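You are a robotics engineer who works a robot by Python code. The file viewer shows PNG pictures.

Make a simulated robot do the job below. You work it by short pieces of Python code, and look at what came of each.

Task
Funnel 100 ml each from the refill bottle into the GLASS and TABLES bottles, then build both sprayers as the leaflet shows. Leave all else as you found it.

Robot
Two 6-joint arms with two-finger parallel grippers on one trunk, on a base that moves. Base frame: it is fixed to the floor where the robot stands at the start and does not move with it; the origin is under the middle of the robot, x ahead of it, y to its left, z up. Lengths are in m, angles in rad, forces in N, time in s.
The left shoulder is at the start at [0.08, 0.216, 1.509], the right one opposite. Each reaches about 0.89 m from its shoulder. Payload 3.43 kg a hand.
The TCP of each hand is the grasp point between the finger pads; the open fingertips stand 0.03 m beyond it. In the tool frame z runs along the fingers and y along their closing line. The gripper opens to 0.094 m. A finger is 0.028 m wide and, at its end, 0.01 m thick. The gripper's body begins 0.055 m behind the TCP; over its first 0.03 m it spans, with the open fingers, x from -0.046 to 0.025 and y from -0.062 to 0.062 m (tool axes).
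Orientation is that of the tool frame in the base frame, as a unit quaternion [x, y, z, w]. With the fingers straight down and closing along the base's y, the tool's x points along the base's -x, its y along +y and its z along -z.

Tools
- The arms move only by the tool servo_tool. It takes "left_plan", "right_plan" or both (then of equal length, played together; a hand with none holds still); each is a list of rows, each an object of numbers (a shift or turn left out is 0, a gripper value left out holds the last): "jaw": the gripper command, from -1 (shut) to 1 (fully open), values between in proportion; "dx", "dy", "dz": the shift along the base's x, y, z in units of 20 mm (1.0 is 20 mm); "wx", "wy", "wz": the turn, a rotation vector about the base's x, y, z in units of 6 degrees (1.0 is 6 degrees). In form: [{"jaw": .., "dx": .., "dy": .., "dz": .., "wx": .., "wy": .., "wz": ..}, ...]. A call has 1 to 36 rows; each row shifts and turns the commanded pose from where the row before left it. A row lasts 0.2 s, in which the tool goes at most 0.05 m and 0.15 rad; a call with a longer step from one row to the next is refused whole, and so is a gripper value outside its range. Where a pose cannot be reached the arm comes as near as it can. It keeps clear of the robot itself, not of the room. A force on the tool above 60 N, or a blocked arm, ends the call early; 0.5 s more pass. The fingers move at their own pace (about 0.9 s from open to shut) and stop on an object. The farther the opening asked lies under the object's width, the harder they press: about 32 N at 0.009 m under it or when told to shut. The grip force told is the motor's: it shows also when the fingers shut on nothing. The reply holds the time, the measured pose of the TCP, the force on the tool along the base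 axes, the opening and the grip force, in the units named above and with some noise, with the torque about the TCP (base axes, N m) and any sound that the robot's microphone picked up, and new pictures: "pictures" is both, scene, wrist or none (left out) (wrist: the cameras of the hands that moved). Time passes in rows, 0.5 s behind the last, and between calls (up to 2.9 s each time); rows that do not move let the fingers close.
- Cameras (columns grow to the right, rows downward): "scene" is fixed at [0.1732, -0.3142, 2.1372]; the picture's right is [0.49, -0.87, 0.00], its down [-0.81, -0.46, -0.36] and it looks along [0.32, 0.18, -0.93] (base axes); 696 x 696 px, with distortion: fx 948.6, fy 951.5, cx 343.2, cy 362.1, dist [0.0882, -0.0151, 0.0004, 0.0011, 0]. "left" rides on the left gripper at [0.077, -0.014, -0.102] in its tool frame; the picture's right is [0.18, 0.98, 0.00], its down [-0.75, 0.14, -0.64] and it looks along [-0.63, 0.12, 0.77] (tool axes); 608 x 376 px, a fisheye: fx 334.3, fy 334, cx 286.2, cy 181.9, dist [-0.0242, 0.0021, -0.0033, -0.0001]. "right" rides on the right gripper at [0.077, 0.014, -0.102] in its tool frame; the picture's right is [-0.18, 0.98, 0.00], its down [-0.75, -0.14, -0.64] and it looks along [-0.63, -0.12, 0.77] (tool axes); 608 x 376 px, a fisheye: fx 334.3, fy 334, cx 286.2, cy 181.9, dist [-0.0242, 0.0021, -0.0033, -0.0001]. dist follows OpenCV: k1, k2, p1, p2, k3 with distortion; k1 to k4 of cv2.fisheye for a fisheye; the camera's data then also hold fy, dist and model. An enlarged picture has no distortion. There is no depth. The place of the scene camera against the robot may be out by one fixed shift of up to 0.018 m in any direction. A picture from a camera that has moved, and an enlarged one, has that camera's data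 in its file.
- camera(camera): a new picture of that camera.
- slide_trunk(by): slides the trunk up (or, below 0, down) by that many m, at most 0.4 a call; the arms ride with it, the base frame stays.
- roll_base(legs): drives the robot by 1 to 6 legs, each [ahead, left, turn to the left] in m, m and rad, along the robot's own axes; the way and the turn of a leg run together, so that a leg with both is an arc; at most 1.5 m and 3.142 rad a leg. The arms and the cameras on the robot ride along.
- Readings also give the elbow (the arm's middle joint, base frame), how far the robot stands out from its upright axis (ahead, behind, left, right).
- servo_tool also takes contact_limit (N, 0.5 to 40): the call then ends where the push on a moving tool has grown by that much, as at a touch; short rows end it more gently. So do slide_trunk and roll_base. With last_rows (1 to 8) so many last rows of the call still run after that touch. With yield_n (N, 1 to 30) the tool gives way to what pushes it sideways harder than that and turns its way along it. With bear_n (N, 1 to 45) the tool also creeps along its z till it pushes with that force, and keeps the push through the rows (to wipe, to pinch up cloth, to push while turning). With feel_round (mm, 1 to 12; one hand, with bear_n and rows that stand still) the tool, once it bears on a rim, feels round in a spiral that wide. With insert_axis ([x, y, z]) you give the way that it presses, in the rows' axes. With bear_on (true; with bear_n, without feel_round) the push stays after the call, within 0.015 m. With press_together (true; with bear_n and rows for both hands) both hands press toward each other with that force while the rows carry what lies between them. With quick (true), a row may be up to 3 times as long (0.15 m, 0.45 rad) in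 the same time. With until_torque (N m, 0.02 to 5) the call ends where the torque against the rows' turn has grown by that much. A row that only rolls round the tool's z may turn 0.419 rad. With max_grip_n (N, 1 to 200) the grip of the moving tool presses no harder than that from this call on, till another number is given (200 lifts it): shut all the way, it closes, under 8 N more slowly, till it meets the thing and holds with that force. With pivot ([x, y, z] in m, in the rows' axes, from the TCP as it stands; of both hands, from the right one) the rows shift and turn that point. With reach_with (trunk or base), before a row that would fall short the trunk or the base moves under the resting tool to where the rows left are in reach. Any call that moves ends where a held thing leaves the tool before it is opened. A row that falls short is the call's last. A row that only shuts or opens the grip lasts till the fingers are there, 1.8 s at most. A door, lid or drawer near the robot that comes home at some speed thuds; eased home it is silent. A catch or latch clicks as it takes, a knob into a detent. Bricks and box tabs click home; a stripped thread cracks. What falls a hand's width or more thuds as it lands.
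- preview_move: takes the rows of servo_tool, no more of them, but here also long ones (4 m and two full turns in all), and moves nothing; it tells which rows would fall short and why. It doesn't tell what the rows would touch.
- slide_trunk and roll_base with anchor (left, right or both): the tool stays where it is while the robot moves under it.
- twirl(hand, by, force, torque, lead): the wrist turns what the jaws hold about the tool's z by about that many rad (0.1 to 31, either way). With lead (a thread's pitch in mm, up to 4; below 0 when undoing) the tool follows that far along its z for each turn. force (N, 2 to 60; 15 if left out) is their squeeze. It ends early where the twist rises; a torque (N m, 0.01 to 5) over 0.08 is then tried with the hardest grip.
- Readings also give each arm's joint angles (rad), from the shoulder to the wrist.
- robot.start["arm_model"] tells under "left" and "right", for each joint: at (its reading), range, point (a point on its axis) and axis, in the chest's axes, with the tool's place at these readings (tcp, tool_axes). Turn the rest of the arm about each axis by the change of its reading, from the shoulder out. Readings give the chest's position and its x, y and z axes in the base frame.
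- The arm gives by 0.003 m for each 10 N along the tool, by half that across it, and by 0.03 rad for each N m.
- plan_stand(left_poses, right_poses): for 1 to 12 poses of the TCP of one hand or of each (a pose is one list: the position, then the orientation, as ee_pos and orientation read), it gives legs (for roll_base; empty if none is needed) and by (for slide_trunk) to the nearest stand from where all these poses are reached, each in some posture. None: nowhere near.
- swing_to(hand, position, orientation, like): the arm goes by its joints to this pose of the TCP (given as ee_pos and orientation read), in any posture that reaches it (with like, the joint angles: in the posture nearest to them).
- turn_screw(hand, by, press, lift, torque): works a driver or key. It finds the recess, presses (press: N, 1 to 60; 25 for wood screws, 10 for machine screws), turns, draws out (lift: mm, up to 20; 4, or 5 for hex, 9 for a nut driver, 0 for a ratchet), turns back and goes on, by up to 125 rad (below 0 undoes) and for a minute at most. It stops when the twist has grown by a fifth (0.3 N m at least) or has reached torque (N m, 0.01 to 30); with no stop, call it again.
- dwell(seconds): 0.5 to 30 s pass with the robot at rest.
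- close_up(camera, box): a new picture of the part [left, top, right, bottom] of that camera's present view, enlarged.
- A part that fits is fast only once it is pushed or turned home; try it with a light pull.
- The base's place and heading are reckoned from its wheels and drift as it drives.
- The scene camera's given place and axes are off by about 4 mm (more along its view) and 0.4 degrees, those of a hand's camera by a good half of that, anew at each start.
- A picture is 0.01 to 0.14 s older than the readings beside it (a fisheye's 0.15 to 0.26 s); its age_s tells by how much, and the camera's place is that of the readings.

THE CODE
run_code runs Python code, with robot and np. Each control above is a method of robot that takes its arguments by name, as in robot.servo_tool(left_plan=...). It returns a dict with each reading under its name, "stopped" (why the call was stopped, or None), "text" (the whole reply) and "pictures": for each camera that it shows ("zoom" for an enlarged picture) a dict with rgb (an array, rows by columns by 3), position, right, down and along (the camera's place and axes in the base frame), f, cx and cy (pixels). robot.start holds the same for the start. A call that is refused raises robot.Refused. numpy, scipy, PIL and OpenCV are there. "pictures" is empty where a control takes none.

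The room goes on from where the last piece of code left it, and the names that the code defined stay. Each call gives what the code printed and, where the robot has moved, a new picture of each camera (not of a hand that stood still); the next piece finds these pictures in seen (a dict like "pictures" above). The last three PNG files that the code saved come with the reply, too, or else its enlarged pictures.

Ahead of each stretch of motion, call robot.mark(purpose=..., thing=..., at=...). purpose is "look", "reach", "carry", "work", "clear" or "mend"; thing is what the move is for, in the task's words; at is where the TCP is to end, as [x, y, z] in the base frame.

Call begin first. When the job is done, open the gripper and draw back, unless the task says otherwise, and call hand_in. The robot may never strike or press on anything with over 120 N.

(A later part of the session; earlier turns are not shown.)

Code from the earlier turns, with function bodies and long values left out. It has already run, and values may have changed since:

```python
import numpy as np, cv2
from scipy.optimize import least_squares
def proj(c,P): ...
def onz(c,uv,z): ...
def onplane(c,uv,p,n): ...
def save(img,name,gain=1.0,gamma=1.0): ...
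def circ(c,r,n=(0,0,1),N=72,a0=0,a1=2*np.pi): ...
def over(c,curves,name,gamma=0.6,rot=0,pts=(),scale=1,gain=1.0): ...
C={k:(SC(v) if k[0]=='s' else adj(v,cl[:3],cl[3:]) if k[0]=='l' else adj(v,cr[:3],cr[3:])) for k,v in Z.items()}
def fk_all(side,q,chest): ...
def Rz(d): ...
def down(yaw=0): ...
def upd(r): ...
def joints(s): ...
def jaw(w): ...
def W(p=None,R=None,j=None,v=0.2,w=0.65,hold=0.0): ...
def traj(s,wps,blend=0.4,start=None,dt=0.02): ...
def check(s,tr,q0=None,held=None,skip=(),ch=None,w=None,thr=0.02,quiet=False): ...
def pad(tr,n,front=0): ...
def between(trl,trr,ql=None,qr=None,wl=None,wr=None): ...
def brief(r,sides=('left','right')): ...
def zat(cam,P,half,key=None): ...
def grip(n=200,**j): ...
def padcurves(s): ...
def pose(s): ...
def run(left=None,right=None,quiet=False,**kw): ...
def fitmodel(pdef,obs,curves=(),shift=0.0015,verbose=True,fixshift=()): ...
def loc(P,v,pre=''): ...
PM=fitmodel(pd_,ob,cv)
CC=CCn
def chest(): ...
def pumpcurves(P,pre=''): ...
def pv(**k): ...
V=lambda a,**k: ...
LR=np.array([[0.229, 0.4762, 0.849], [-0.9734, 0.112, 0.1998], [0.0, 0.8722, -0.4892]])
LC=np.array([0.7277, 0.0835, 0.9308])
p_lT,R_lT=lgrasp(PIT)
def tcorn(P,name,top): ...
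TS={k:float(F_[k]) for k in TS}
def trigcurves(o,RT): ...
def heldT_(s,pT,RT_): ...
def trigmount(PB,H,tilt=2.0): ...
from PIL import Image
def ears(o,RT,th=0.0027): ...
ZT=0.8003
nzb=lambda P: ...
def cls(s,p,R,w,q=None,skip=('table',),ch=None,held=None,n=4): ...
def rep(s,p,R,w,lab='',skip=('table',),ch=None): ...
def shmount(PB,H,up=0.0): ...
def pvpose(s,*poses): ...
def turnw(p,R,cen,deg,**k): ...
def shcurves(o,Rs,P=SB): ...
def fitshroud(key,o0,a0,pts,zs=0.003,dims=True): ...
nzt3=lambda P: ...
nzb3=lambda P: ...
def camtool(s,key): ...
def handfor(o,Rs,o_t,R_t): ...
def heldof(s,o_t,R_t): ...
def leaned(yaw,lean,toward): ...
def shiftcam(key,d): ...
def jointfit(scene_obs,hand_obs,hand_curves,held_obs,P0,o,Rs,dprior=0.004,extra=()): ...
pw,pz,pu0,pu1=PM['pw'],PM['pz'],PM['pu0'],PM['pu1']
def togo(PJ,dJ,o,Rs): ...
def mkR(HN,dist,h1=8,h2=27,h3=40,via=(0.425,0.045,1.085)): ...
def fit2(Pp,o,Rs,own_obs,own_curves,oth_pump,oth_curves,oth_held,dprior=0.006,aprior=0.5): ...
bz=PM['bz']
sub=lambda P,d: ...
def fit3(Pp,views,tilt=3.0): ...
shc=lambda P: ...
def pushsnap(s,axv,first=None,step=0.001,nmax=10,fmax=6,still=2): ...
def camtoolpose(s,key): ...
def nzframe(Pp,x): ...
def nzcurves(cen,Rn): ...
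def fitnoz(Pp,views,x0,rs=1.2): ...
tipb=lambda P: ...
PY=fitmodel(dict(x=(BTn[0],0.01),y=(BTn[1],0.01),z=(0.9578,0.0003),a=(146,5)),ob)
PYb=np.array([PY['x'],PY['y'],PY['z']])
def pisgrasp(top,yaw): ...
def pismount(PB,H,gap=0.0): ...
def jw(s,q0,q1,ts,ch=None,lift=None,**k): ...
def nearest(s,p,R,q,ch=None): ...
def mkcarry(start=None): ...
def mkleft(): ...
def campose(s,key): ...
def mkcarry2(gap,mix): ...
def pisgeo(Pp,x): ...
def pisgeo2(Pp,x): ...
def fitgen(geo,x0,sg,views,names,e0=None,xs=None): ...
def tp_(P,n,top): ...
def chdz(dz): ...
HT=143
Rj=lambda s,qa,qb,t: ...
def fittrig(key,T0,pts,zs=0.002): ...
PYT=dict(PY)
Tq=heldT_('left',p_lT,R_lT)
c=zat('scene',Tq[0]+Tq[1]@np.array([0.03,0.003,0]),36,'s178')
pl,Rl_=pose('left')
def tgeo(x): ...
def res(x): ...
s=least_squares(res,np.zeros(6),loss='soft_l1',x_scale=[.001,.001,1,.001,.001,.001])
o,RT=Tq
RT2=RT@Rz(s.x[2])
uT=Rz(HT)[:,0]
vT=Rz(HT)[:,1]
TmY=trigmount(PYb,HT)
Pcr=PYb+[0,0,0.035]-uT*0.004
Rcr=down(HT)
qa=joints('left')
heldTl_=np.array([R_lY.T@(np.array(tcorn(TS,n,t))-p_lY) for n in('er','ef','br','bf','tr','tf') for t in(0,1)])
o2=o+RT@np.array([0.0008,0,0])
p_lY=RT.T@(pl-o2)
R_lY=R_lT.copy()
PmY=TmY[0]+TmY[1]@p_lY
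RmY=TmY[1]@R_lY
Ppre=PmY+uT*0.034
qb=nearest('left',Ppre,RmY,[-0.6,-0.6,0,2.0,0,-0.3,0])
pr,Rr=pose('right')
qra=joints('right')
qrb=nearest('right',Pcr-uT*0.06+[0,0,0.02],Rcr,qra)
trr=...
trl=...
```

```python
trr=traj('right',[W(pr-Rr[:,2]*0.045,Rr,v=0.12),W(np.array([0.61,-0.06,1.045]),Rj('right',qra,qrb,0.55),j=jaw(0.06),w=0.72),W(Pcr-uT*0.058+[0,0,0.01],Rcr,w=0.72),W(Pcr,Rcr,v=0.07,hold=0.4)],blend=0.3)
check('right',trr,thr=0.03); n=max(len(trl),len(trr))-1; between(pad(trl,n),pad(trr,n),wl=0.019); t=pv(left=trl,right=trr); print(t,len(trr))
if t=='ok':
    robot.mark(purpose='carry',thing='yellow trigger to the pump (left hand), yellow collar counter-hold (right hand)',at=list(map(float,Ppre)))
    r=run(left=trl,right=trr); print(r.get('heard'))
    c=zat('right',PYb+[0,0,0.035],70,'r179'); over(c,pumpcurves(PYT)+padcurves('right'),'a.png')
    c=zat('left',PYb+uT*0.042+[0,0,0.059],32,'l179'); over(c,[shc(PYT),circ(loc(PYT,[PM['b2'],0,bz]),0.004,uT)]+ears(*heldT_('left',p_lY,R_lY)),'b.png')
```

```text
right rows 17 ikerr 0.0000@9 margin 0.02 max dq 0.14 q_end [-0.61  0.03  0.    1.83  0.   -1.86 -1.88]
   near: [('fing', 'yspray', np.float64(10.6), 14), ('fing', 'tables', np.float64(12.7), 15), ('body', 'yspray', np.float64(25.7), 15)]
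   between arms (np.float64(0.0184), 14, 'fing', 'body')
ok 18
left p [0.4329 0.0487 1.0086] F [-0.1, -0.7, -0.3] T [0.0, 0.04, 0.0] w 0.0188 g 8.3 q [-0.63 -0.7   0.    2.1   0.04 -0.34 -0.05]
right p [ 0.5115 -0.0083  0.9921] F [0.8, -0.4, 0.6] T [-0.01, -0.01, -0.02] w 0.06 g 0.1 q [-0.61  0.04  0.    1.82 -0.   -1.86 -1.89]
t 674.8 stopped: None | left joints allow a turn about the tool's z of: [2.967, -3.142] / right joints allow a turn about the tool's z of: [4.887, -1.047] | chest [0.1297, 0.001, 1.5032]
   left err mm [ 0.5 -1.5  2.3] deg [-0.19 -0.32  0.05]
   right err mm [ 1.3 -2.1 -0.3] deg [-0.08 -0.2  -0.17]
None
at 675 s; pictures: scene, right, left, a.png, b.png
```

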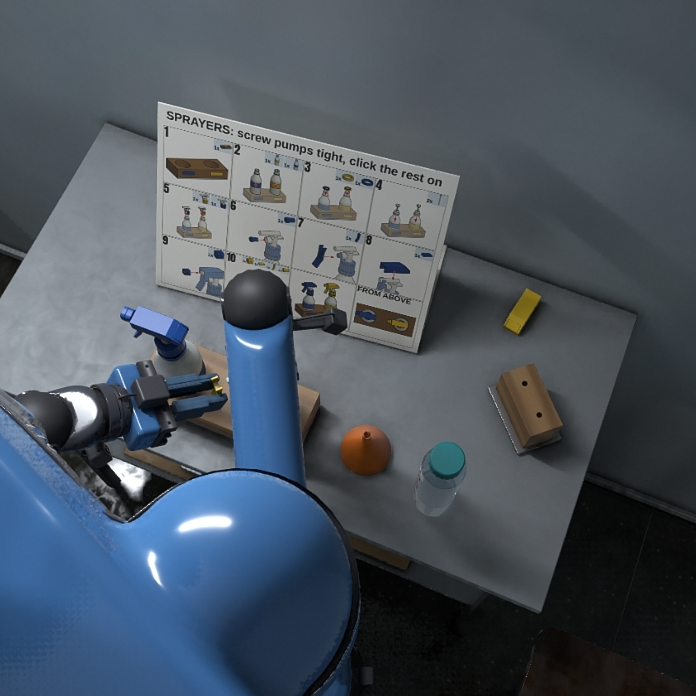

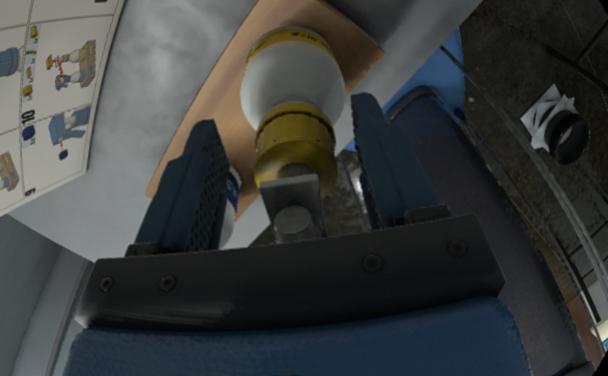

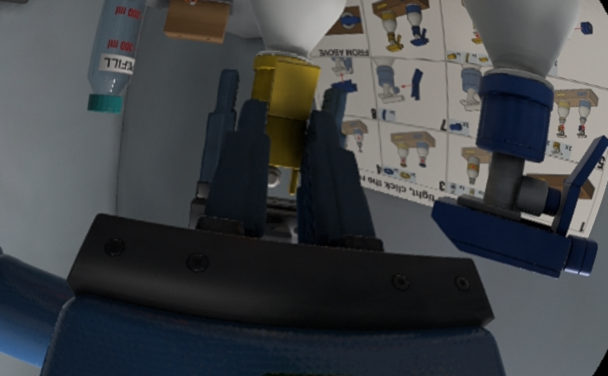

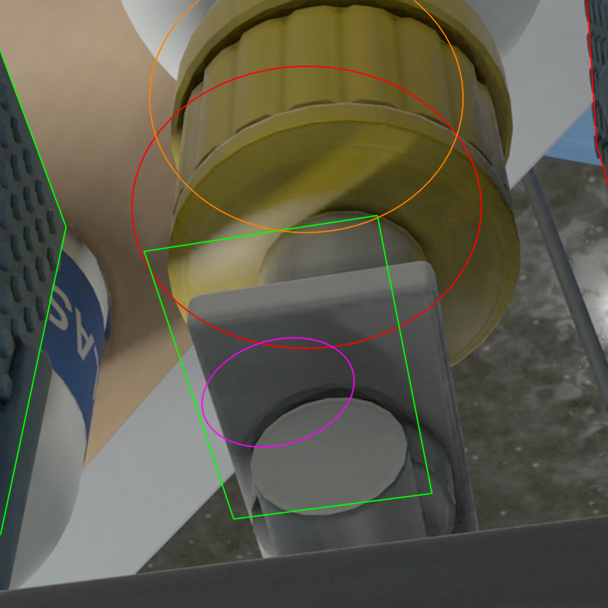

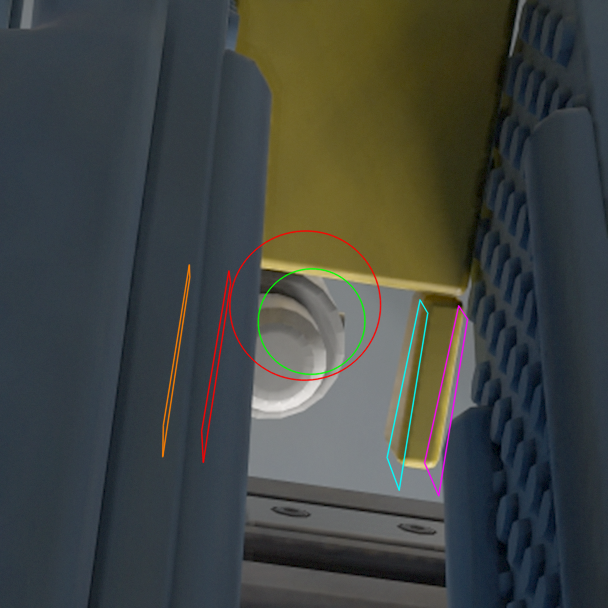

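```python
key='r179'
ob=[(key,lambda P:loc(P,[PM['b0'],0,bz]),(329,457))]
cv=[(key,lambda P:circ(loc(P,[0,0,PM['hc']-0.001]),PM['rc'],N=180),[(168,265),(176,305),(520,255),(508,308),(470,352),(335,119),(232,160),(442,138)]),
    (key,lambda P:circ(loc(P,[PM['b0'],0,bz]),PM['rb'],Rz(P['a'])[:,0],N=90),[(251,468),(329,398),(406,446),(329,515),(277,419),(382,496)]),
    (key,lambda P:loc(P,[[pu0,pw,pz],[pu0,-pw,pz]]),[(222,314),(400,288)])]
Pf=fitmodel(dict(x=(PY['x'],0.01),y=(PY['y'],0.01),z=(PY['z'],0.01),a=(HT,3)),ob,cv,fixshift=(key,),verbose=False)
pr,Rr=pose('right'); ct=Rr.T@(np.array([Pf['x'],Pf['y'],Pf['z']])-pr); print('col in tool',np.round(ct*1000,1))
d=Rr@(ct-np.array([-0.0045,0,0.0345]))
robot.mark(purpose='reach',thing='yellow pump collar (counter-hold)',at=list(map(float,pr+d)))
r=upd(robot.servo_tool(right_plan=[V(d/2,jaw=float(jaw(0.052))),V(d/2,jaw=float(jaw(0.044)))])); r=grip(n=15,right=-1); print(r.get('heard'))
c=zat('right',np.array([Pf['x'],Pf['y'],Pf['z']])+[0,0,0.035],70,'r180'); over(c,pumpcurves(Pf)+padcurves('right'),'a.png')
c=zat('left',PYb+uT*0.042+[0,0,0.061],32,'l180'); im=c['rgb'][250:490,230:470]; save(np.array(Image.fromarray(im).resize((960,960),Image.BICUBIC)),'b.png',gamma=0.7)
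```

```text
{'x': (0.4954, 0.0004), 'y': (-0.0015, 0.0003), 'z': (0.9608, 0.0005), 'a': (143.1284, 0.6614)}
shifts []
col in tool [-11.4   2.3  31.6]
right p [ 0.5055 -0.0046  0.9936] F [0.2, -0.5, 1.7] T [0.01, 0.02, 0.02] w 0.035 g 12.4 q [-0.62  0.03  0.    1.84 -0.   -1.87 -1.87]
t 677.0 stopped: None | right joints allow a turn about the tool's z of: [4.887, -1.047] | chest [0.1298, 0.0009, 1.5033]
None
at 677 s; pictures: scene, right, a.png, b.png
```

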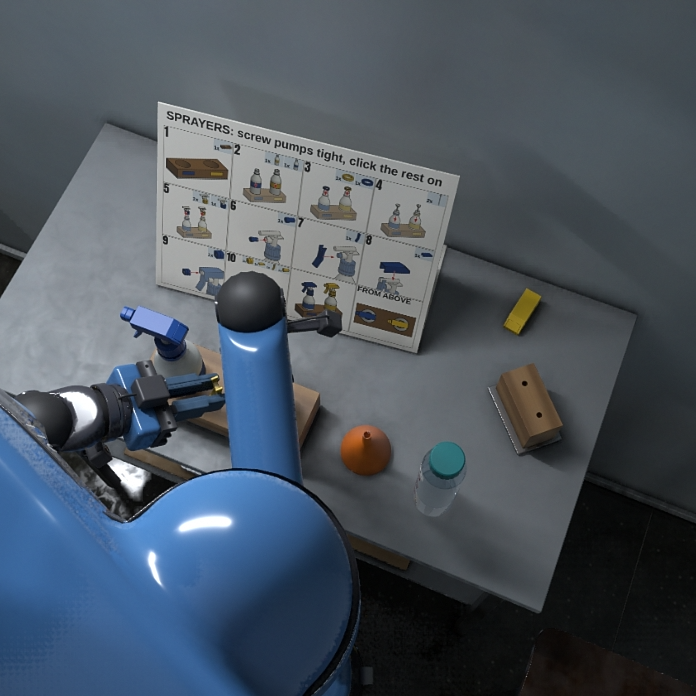

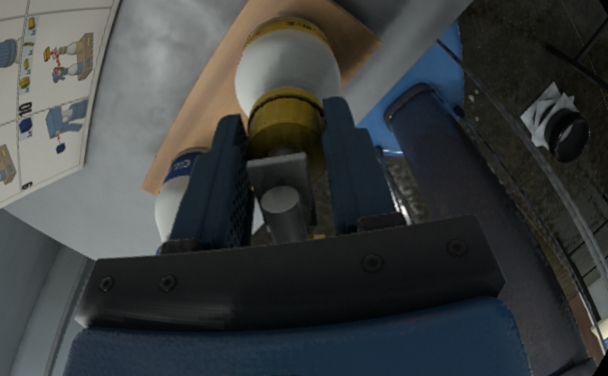

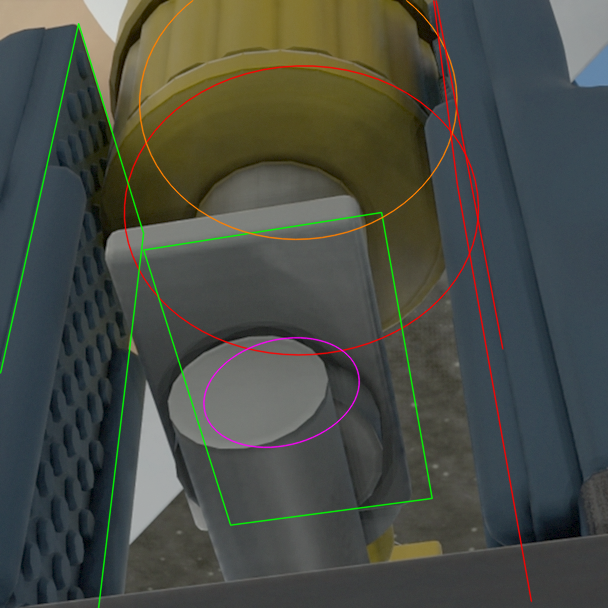

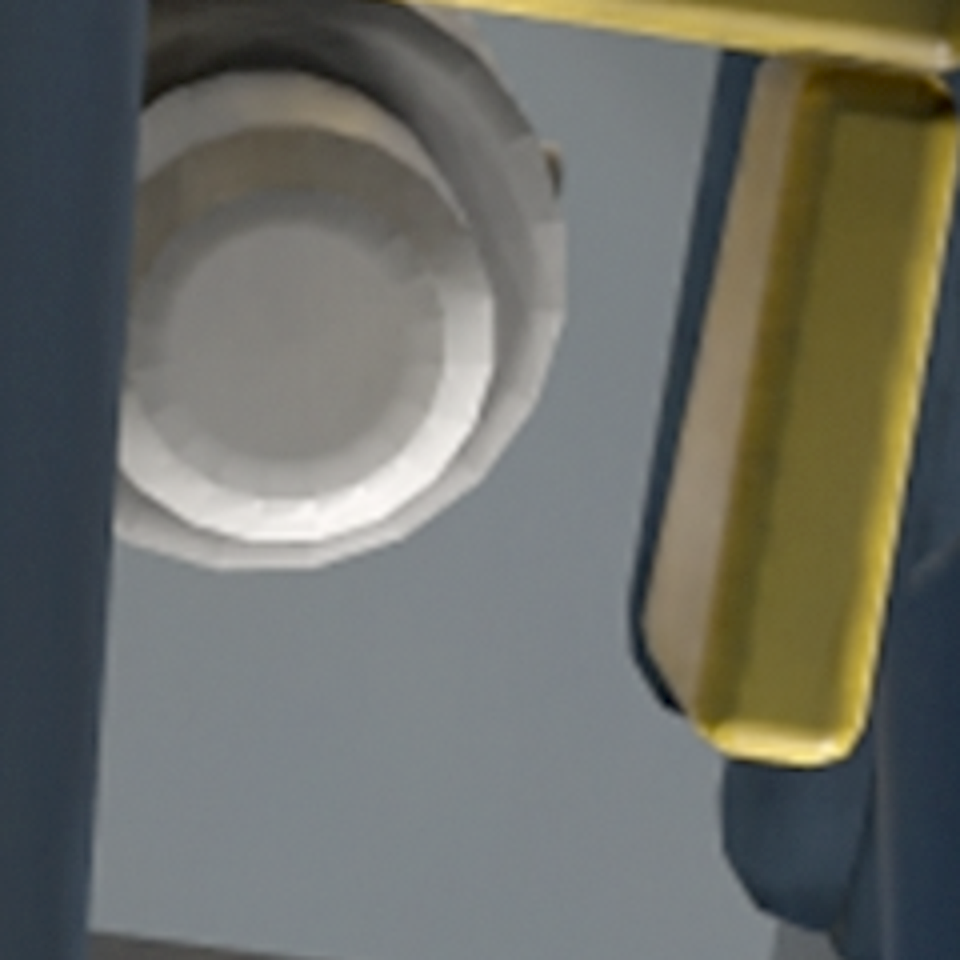

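```python
def trigtogo(key,off,tip,base,sh,ear,k=4):
    f=lambda L:[(off[0]+x/k,off[1]+y/k) for x,y in L]
    def PPy(P): b=PYb+uT*P['u']+vT*P['v']+np.array([0,0,P['h']]); return dict(x=b[0],y=b[1],z=b[2],a=HT)
    cv=[(key,lambda P:circ(loc(PPy(P),[PM['b2'],0,bz]),P['rt'],uT,N=90),f(tip)),(key,lambda P:circ(loc(PPy(P),[PM['b1'],0,bz]),P['rt'],uT,N=90),f(base)),(key,lambda P:shc(PPy(P)),f(sh))]
    F2=fitmodel(dict(u=(0,0.003),v=(0,0.005),h=(0,0.005),rt=(0.00405,0.00004)),[],cv,fixshift=(key,))
    Pl=PPy(F2); PB2=np.array([Pl['x'],Pl['y'],Pl['z']]); o,RT=heldT_('left',p_lY,R_lY); d=trigmount(PB2,HT)[0]-o
    print('to go u,v,h',np.round([d@uT*1000,d@vT*1000,d[2]*1000],1))
    for nm,uv in ear.items():
        uv=f([uv])[0]; q=np.array(tcorn(TS,nm,1)); best=min(np.arange(0.004,0.009,0.0001),key=lambda z:abs(proj(C[key],o+RT@np.array([q[0],q[1],z]))[0][0]-uv[0])); print(nm,round(best*1000,1),np.round(proj(C[key],o+RT@np.array([q[0],q[1],best]))[0]-uv,1))
    return d,PB2
d,PY2=trigtogo('l180',(230,250),[(495,335),(290,128),(285,541),(440,190),(430,485),(135,478),(150,178)],[(265,70),(150,105),(400,120)],[(567,300),(480,480),(270,570),(120,535),(530,125)],dict(er=(645,640),ef=(695,735),rf=(805,65)))
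```

```text
{'u': (0.0003, 0.0018), 'v': (0.0007, 0.0002), 'h': (0.0033, 0.0003), 'rt': (0.004, 0.0001)}
shifts []
[('l180', 'curve', [-1.1, 0.4, -1.6, 0.3, -1.2, -1.3, 0.4]), ('l180', 'curve', [-0.5, -0.2, -0.4]), ('l180', 'curve', [0.9, 1.2, 1.3, 1.2, 0.0])]
to go u,v,h [-32.5  -0.2   0.8]
er 6.5 [ 0.6 18.9]
ef 6.5 [ 0.  27.8]
rf 6.4 [-0.3 18. ]
at 677 s; pictures: none, as the robot has not moved
```

```python
pl,Rl_=pose('left'); dd=-vT*0.0005+np.array([0,0,0.0023])
robot.mark(purpose='carry',thing='yellow trigger onto the pump',at=list(map(float,pl+dd-uT*0.0325)))
r=upd(robot.servo_tool(left_plan=[V(dd*0.6-uT*0.004),V(dd*0.4-uT*0.006),V(-uT*0.005),{},{}])); brief(r)
c=zat('left',PY2+uT*0.042+[0,0,0.059],32,'l181'); im=c['rgb'][220:460,220:460]; save(np.array(Image.fromarray(im).resize((960,960),Image.BICUBIC)),'b.png',gamma=0.7)
```

```text
left p [0.4455 0.0393 1.0108] F [-0.7, 0.2, 0.3] T [0.01, -0.03, -0.01] w 0.0188 g 8.2 q [-0.63 -0.66  0.    2.09  0.03 -0.38 -0.04]
right p [ 0.5055 -0.0046  0.9936] F [0.6, -1.5, 0.6] T [0.02, 0.0, 0.0] w 0.035 g 12.9 q [-0.62  0.03  0.    1.84 -0.   -1.87 -1.87]
t 678.1 stopped: None | left joints allow a turn about the tool's z of: [2.967, -2.967] | chest [0.1298, 0.0009, 1.5032]
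at 678 s; pictures: scene, left, b.png
```

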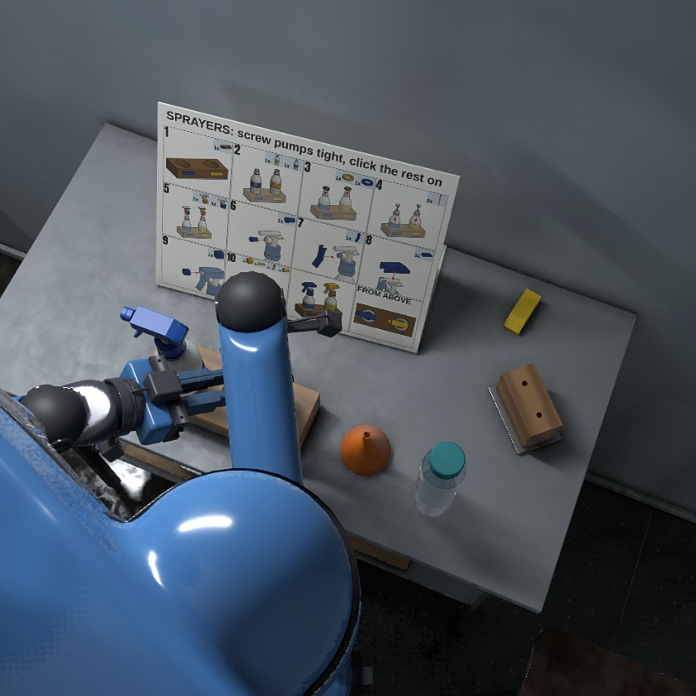

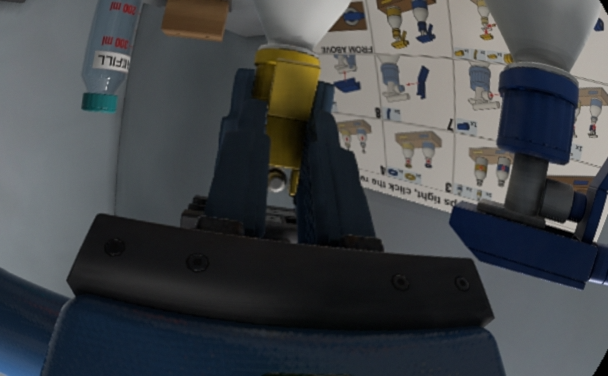

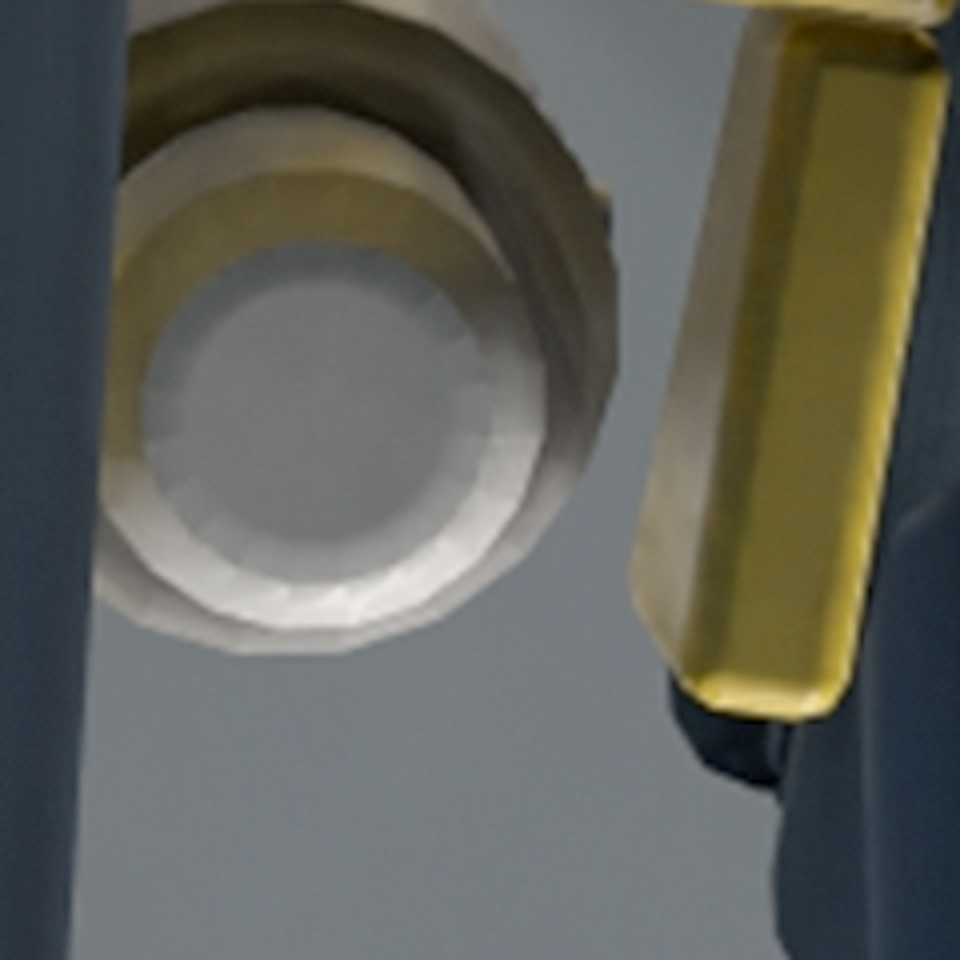

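```python
d,PY2=trigtogo('l181',(220,220),[(546,400),(317,167),(317,629),(480,238),(480,562),(150,560),(152,238)],[(290,104),(135,168),(440,158)],[(619,340),(525,560),(290,656),(110,595),(540,110),(300,2)],dict(er=(630,592),ef=(680,685),rf=(787,22)))
```

```text
{'u': (0.0008, 0.0013), 'v': (0.0017, 0.0001), 'h': (0.0034, 0.0002), 'rt': (0.004, 0.0)}
shifts []
[('l181', 'curve', [-1.1, 1.6, -1.1, -0.2, -0.7, -1.2, 0.6]), ('l181', 'curve', [-0.2, -0.2, -0.0]), ('l181', 'curve', [0.5, 2.8, 2.9, 0.4, 0.1, -0.6])]
to go u,v,h [-18.    0.    0.1]
er 6.5 [ 0.6 19.4]
ef 6.5 [ 0.1 28.8]
rf 6.4 [ 0.5 17.2]
at 678 s; pictures: none, as the robot has not moved
```

```python
dd=-vT*0.0003+np.array([0,0,0.0013]); a=-uT
robot.mark(purpose='work',thing='yellow trigger: click onto the pump',at=list(map(float,pose('left')[0]+dd+a*0.018)))
r=upd(robot.servo_tool(left_plan=[V(dd+a*0.001,jaw=-1),V(a*0.003),V(a*0.004),V(a*0.004),{},{},{}],max_grip_n=5,contact_limit=5)); brief(r,('left',)); print(r.get('heard'),r.get('left_mean force'))
c=zat('left',PY2+uT*0.042+[0,0,0.059],32,'l182'); save(c['rgb'],'a.png',gamma=0.7)
if not r['stopped'] and not r.get('heard') and np.linalg.norm(r['left_mean force'])<2:
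    r=pushsnap('left',a,step=0.0014,nmax=6,fmax=3.5)
c=zat('left',PY2+uT*0.042+[0,0,0.059],32,'l183'); save(c['rgb'],'b.png',gamma=0.7)
```

```text
left p [0.4493 0.0371 1.0126] F [-0.7, -0.4, 1.2] T [-0.01, 0.0, 0.0] w 0.0188 g 6.6 q [-0.62 -0.65  0.    2.09  0.05 -0.39 -0.06]
t 679.5 stopped: stopped in row 4 (left hand): the force on the tool changed by as much as was asked; the commanded pose now lies on the row's line, as far along as the tool got | left joints allow a turn about the tool's z of: [2.967, -3.142] / stopped in row 4 (left hand): the force on the tool changed by as much as was asked; the commanded pose now lies on the row's line, as far along as the tool got | chest [0.1298, 0.0009, 1.5032]
None None
at 679 s; pictures: scene, left, a.png, b.png
```

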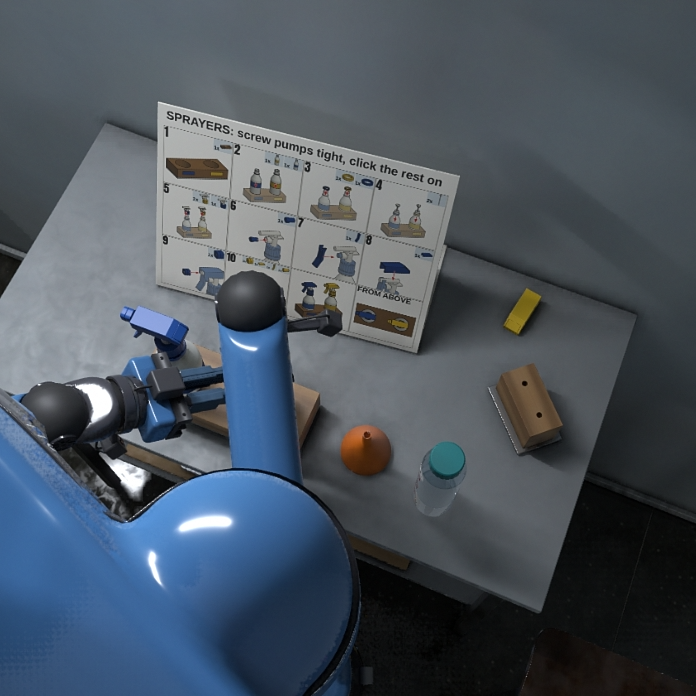

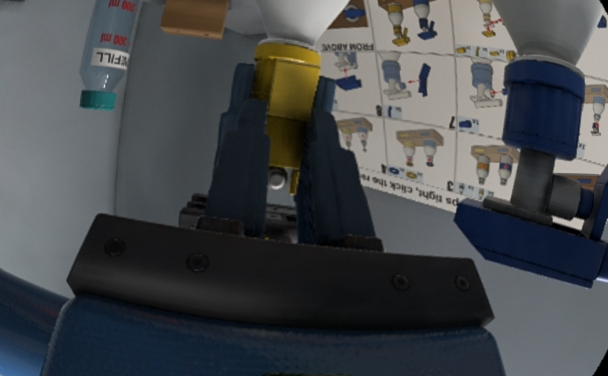

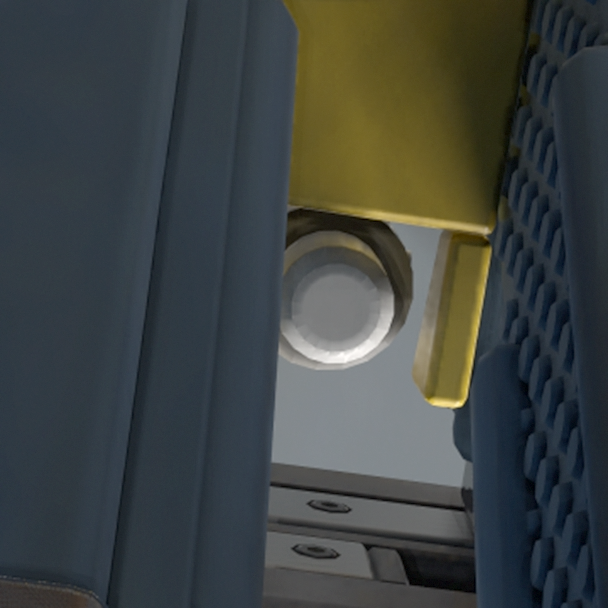

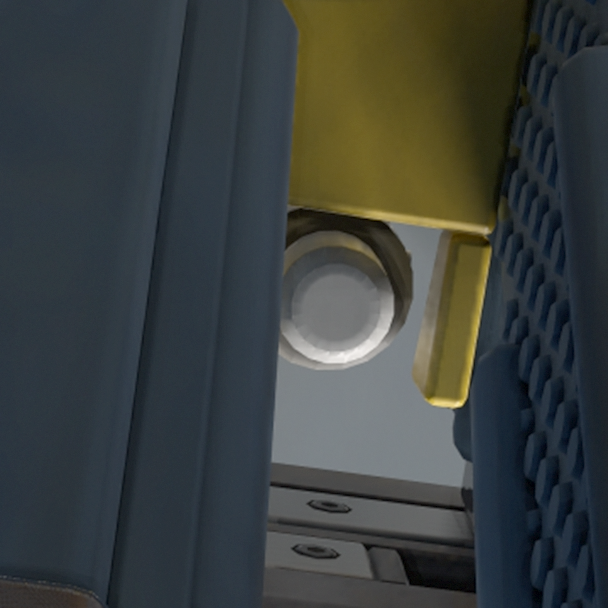

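```python
robot.mark(purpose='mend',thing='yellow trigger: centre the ears on the barrel',at=list(map(float,pose('left')[0]+vT*0.0005)))
r=upd(robot.servo_tool(left_plan=[V(vT*0.0005+uT*0.0003),{},{},{}])); print(r.get('left_mean force'))
c=zat('left',PY2+uT*0.042+[0,0,0.059],32,'l184'); save(c['rgb'],'b.png',gamma=0.7)
```

```text
[-0.29, -0.53, -0.01]
at 680 s; pictures: scene, b.png
```

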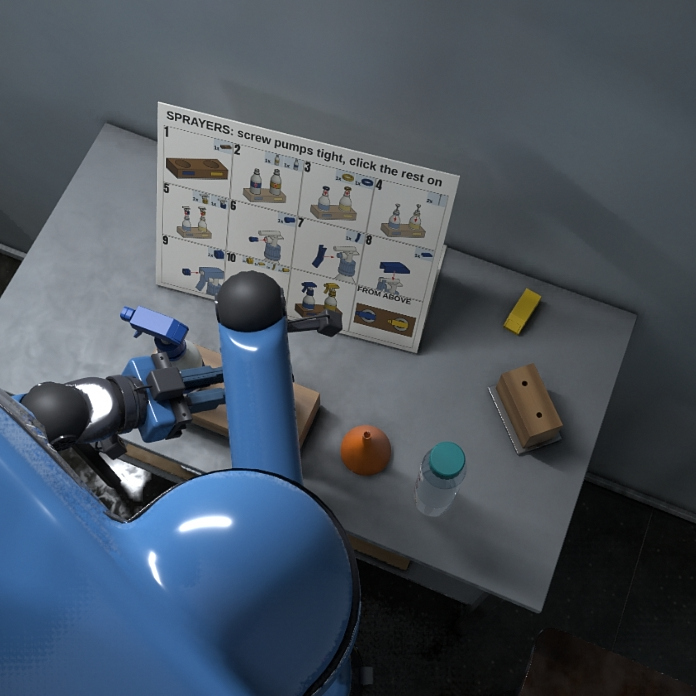

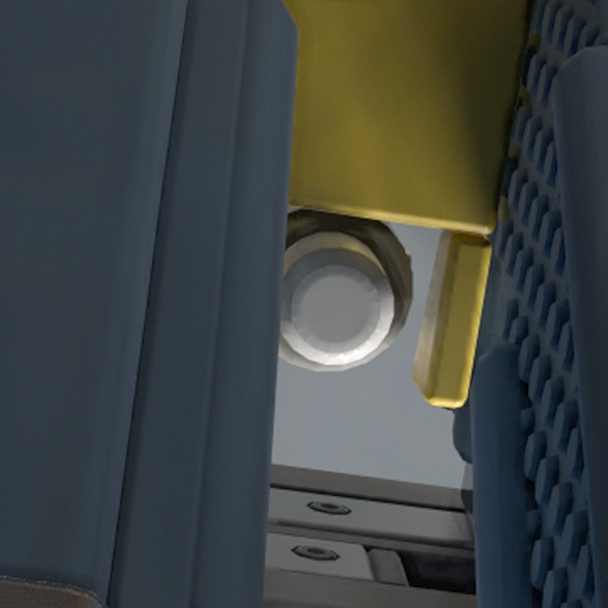

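```python
r=upd(robot.servo_tool(left_plan=[V(vT*0.00055),{},{},{}])); print(r.get('left_mean force'))
c=zat('left',PY2+uT*0.042+[0,0,0.059],32,'l185'); save(c['rgb'],'b.png',gamma=0.7)
```

```text
[-0.02, 0.2, 0.1]
at 681 s; pictures: scene, b.png
```

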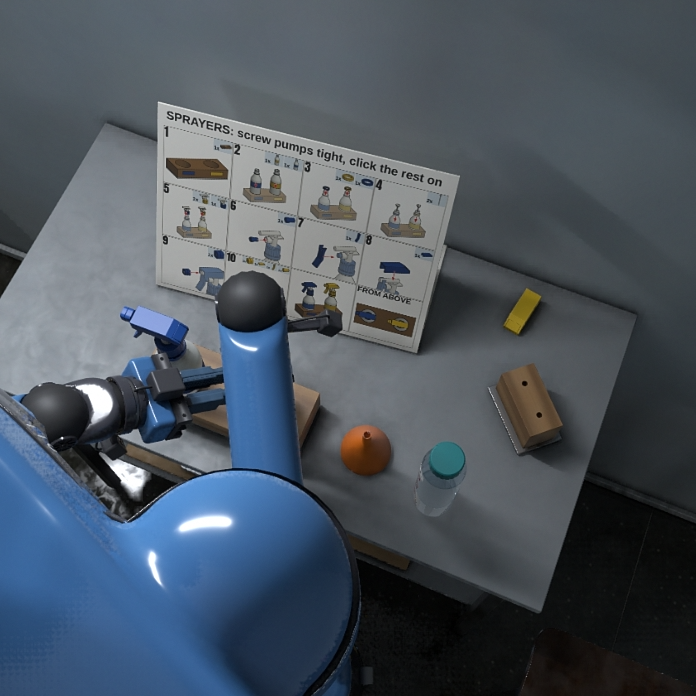

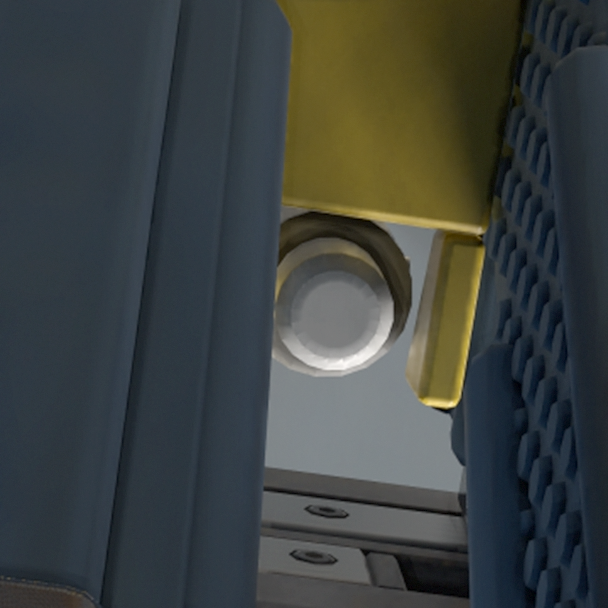

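```python
robot.mark(purpose='work',thing='yellow trigger: click onto the pump',at=list(map(float,pose('left')[0]+a*0.0135)))
r=pushsnap('left',a,first=np.array([0,0,0.0003]),step=0.0022,nmax=1,fmax=3)
if np.linalg.norm(r['left_mean force'])<1.5:
    r=upd(robot.servo_tool(left_plan=[V(a*0.003),V(a*0.003),{},{},{}],contact_limit=5)); print(r['stopped'],r.get('heard'),r.get('left_mean force'))
    c=zat('left',PY2+uT*0.042+[0,0,0.059],32,'l186'); save(c['rgb'],'a.png',gamma=0.7)
    if not r['stopped'] and not r.get('heard') and np.linalg.norm(r['left_mean force'])<2:
        r=pushsnap('left',a,step=0.0014,nmax=6,fmax=3.5)
c=zat('left',PY2+uT*0.042+[0,0,0.059],32,'l187'); save(c['rgb'],'b.png',gamma=0.7)
```

```text
0 tot 2.2 push 0.24 [ 0.    0.4  -1.17] None None
None None [0.34, 0.65, -1.67]
0 tot 1.4 push 1.05 [-0.7   0.82 -1.63] None None
1 tot 2.8 push 2.32 [-1.65  1.66 -1.8 ] None None
2 tot 4.2 push 3.87 [-2.71  2.83 -2.05] snap None
at 686 s; pictures: scene, left, a.png, b.png
```

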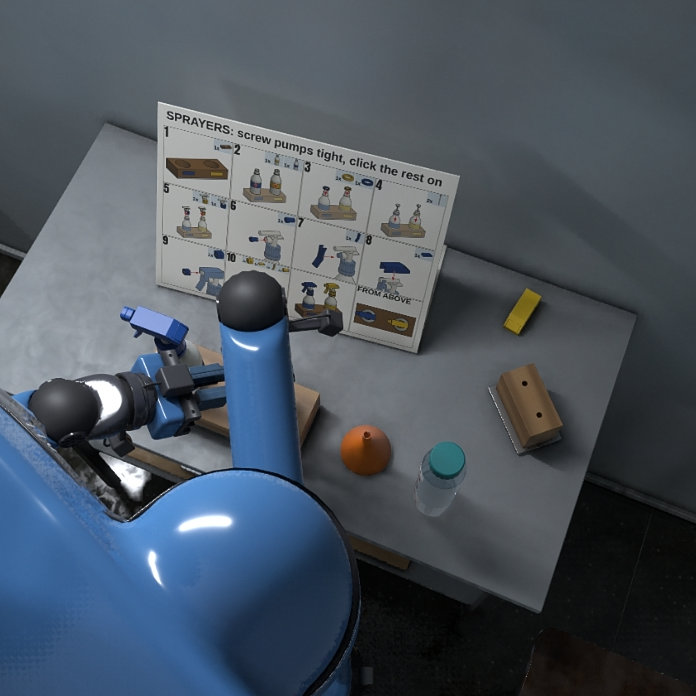

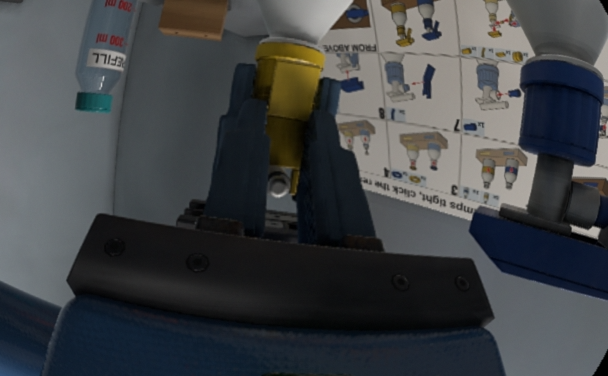

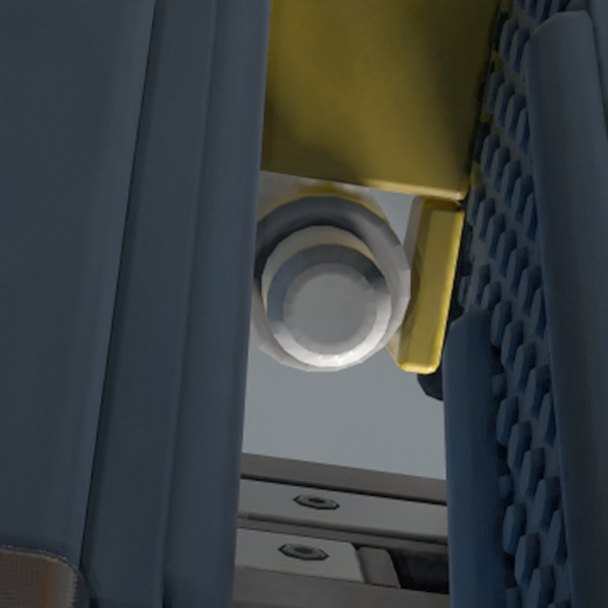

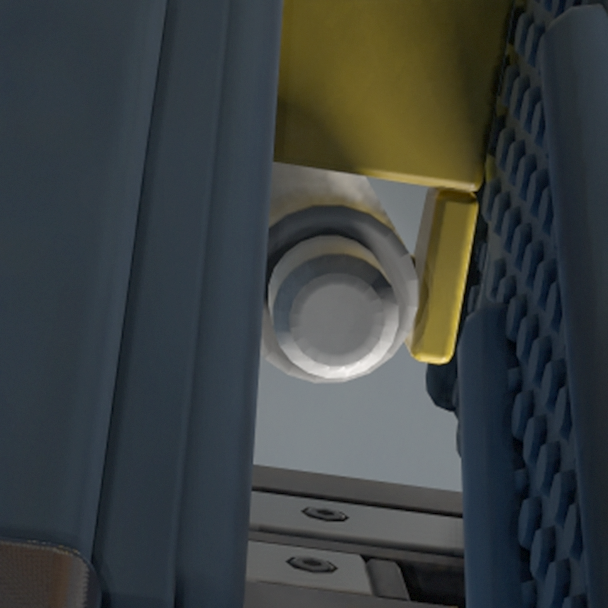

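```python
robot.mark(purpose='work',thing='yellow trigger: light pull check',at=list(map(float,pose('left')[0]+uT*0.0025)))
r=pushsnap('left',uT,first=np.array([0,0,-0.0005]),step=0.0023,nmax=1,still=3)
f=-np.array(r['left_mean force'])@uT
if not r.get('heard') and f<0.5: r=pushsnap('left',uT,step=min(0.0012,(1.0-f)/2.2*0.001),nmax=1,still=3)
```

```text
0 tot 2.3 push -1.88 [-1.76  0.78 -3.09] None None
0 tot 1.2 push 1.44 [ 1.39 -0.54 -3.82] None None
at 688 s; pictures: scene
```

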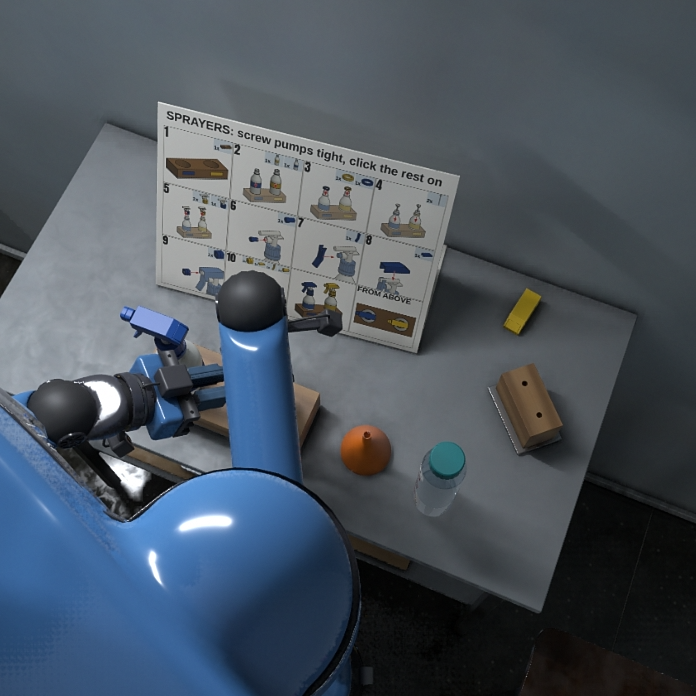

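```python
robot.mark(purpose='clear',thing='yellow trigger',at=list(map(float,pose('left')[0]+uT*0.035)))
r=grip(n=200,left=jaw(0.034)); print(r.get('heard'))
c=zat('left',PY2+uT*0.035+[0,0,0.045],50,'l188'); save(c['rgb'],'a.png',gamma=0.7)
full=CC(robot.camera(camera='scene')['pictures']['scene'],'scene')
for uv in ((157,285),(158,102),(460,176),(418,352)): print(np.round(onplane(full,uv,LC,LR[:,2]),3))
print('nozzle from l130',np.round(onz(C['l130'],(272,373),ZT+0.0152),4), C['l130']['position'])
print([ (k,np.round(C[k]['position'],2).tolist()) for k in C if k[0]=='l' and 0<proj(C[k],np.array([0.755,0.341,0.81]))[0][0]<C[k]['rgb'].shape[1] and 0<proj(C[k],np.array([0.755,0.341,0.81]))[0][1]<C[k]['rgb'].shape[0] and (np.array([0.755,0.341,0.81])-C[k]['position'])@C[k]['along']>0])
```

```text
left p [0.4583 0.0321 1.0117] F [0.2, 0.7, 0.0] T [-0.01, 0.0, -0.02] w 0.0338 g 0.0 q [-0.63 -0.62  0.    2.08  0.04 -0.41 -0.05]
t 689.8 stopped: None | left joints allow a turn about the tool's z of: [2.967, -2.967] | chest [0.1296, 0.001, 1.5032]
None
[0.604 0.272 0.793]
[0.749 0.307 1.059]
[ 0.846 -0.103  1.06 ]
[ 0.702 -0.138  0.796]
nozzle from l130 [0.7572 0.3407 0.8155] [0.2998 0.1622 0.9919]
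[('l3_yn', [0.36, 0.13, 1.13]), ('l1_b', [0.37, 0.16, 1.11]), ('l24_n', [0.26, 0.26, 1.09]), ('l130', [0.3, 0.16, 0.99])]
at 690 s; pictures: scene, left, a.png
```

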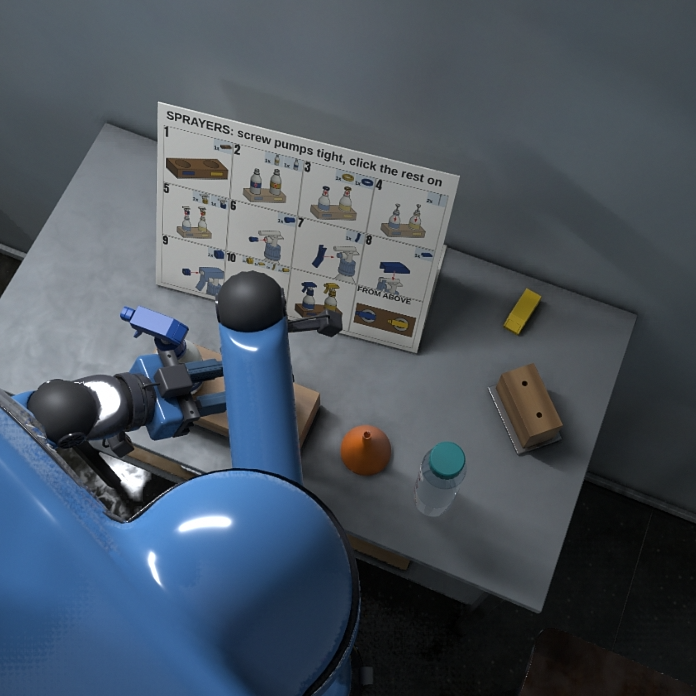

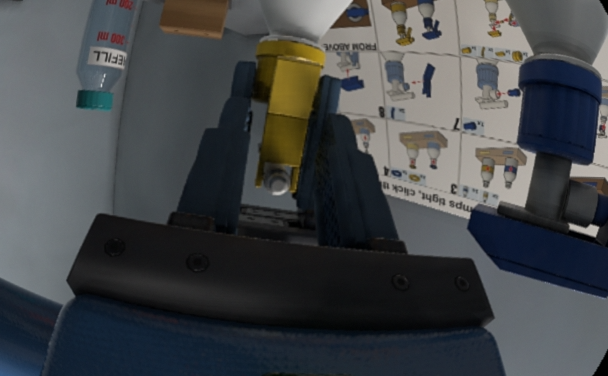

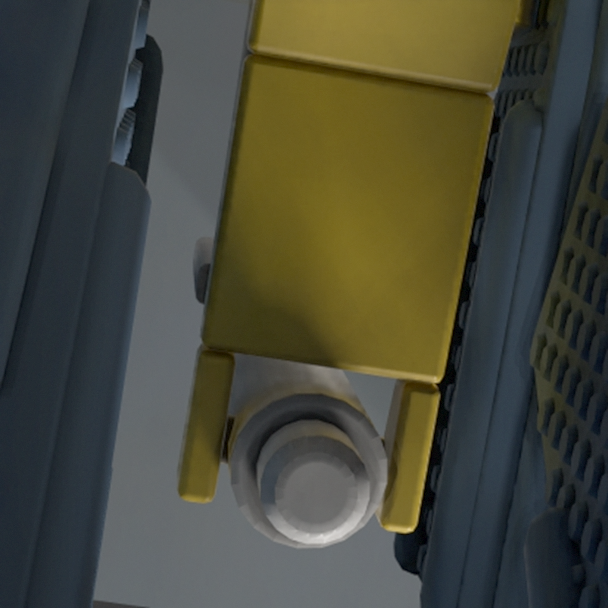

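```python
for k,nm in (('l24_n','a.png'),('l3_yn','b.png'),('l1_b','c.png')): save(C[k]['rgb'],nm,gamma=0.8)
```

```text
at 690 s; pictures: a.png, b.png, c.png
```

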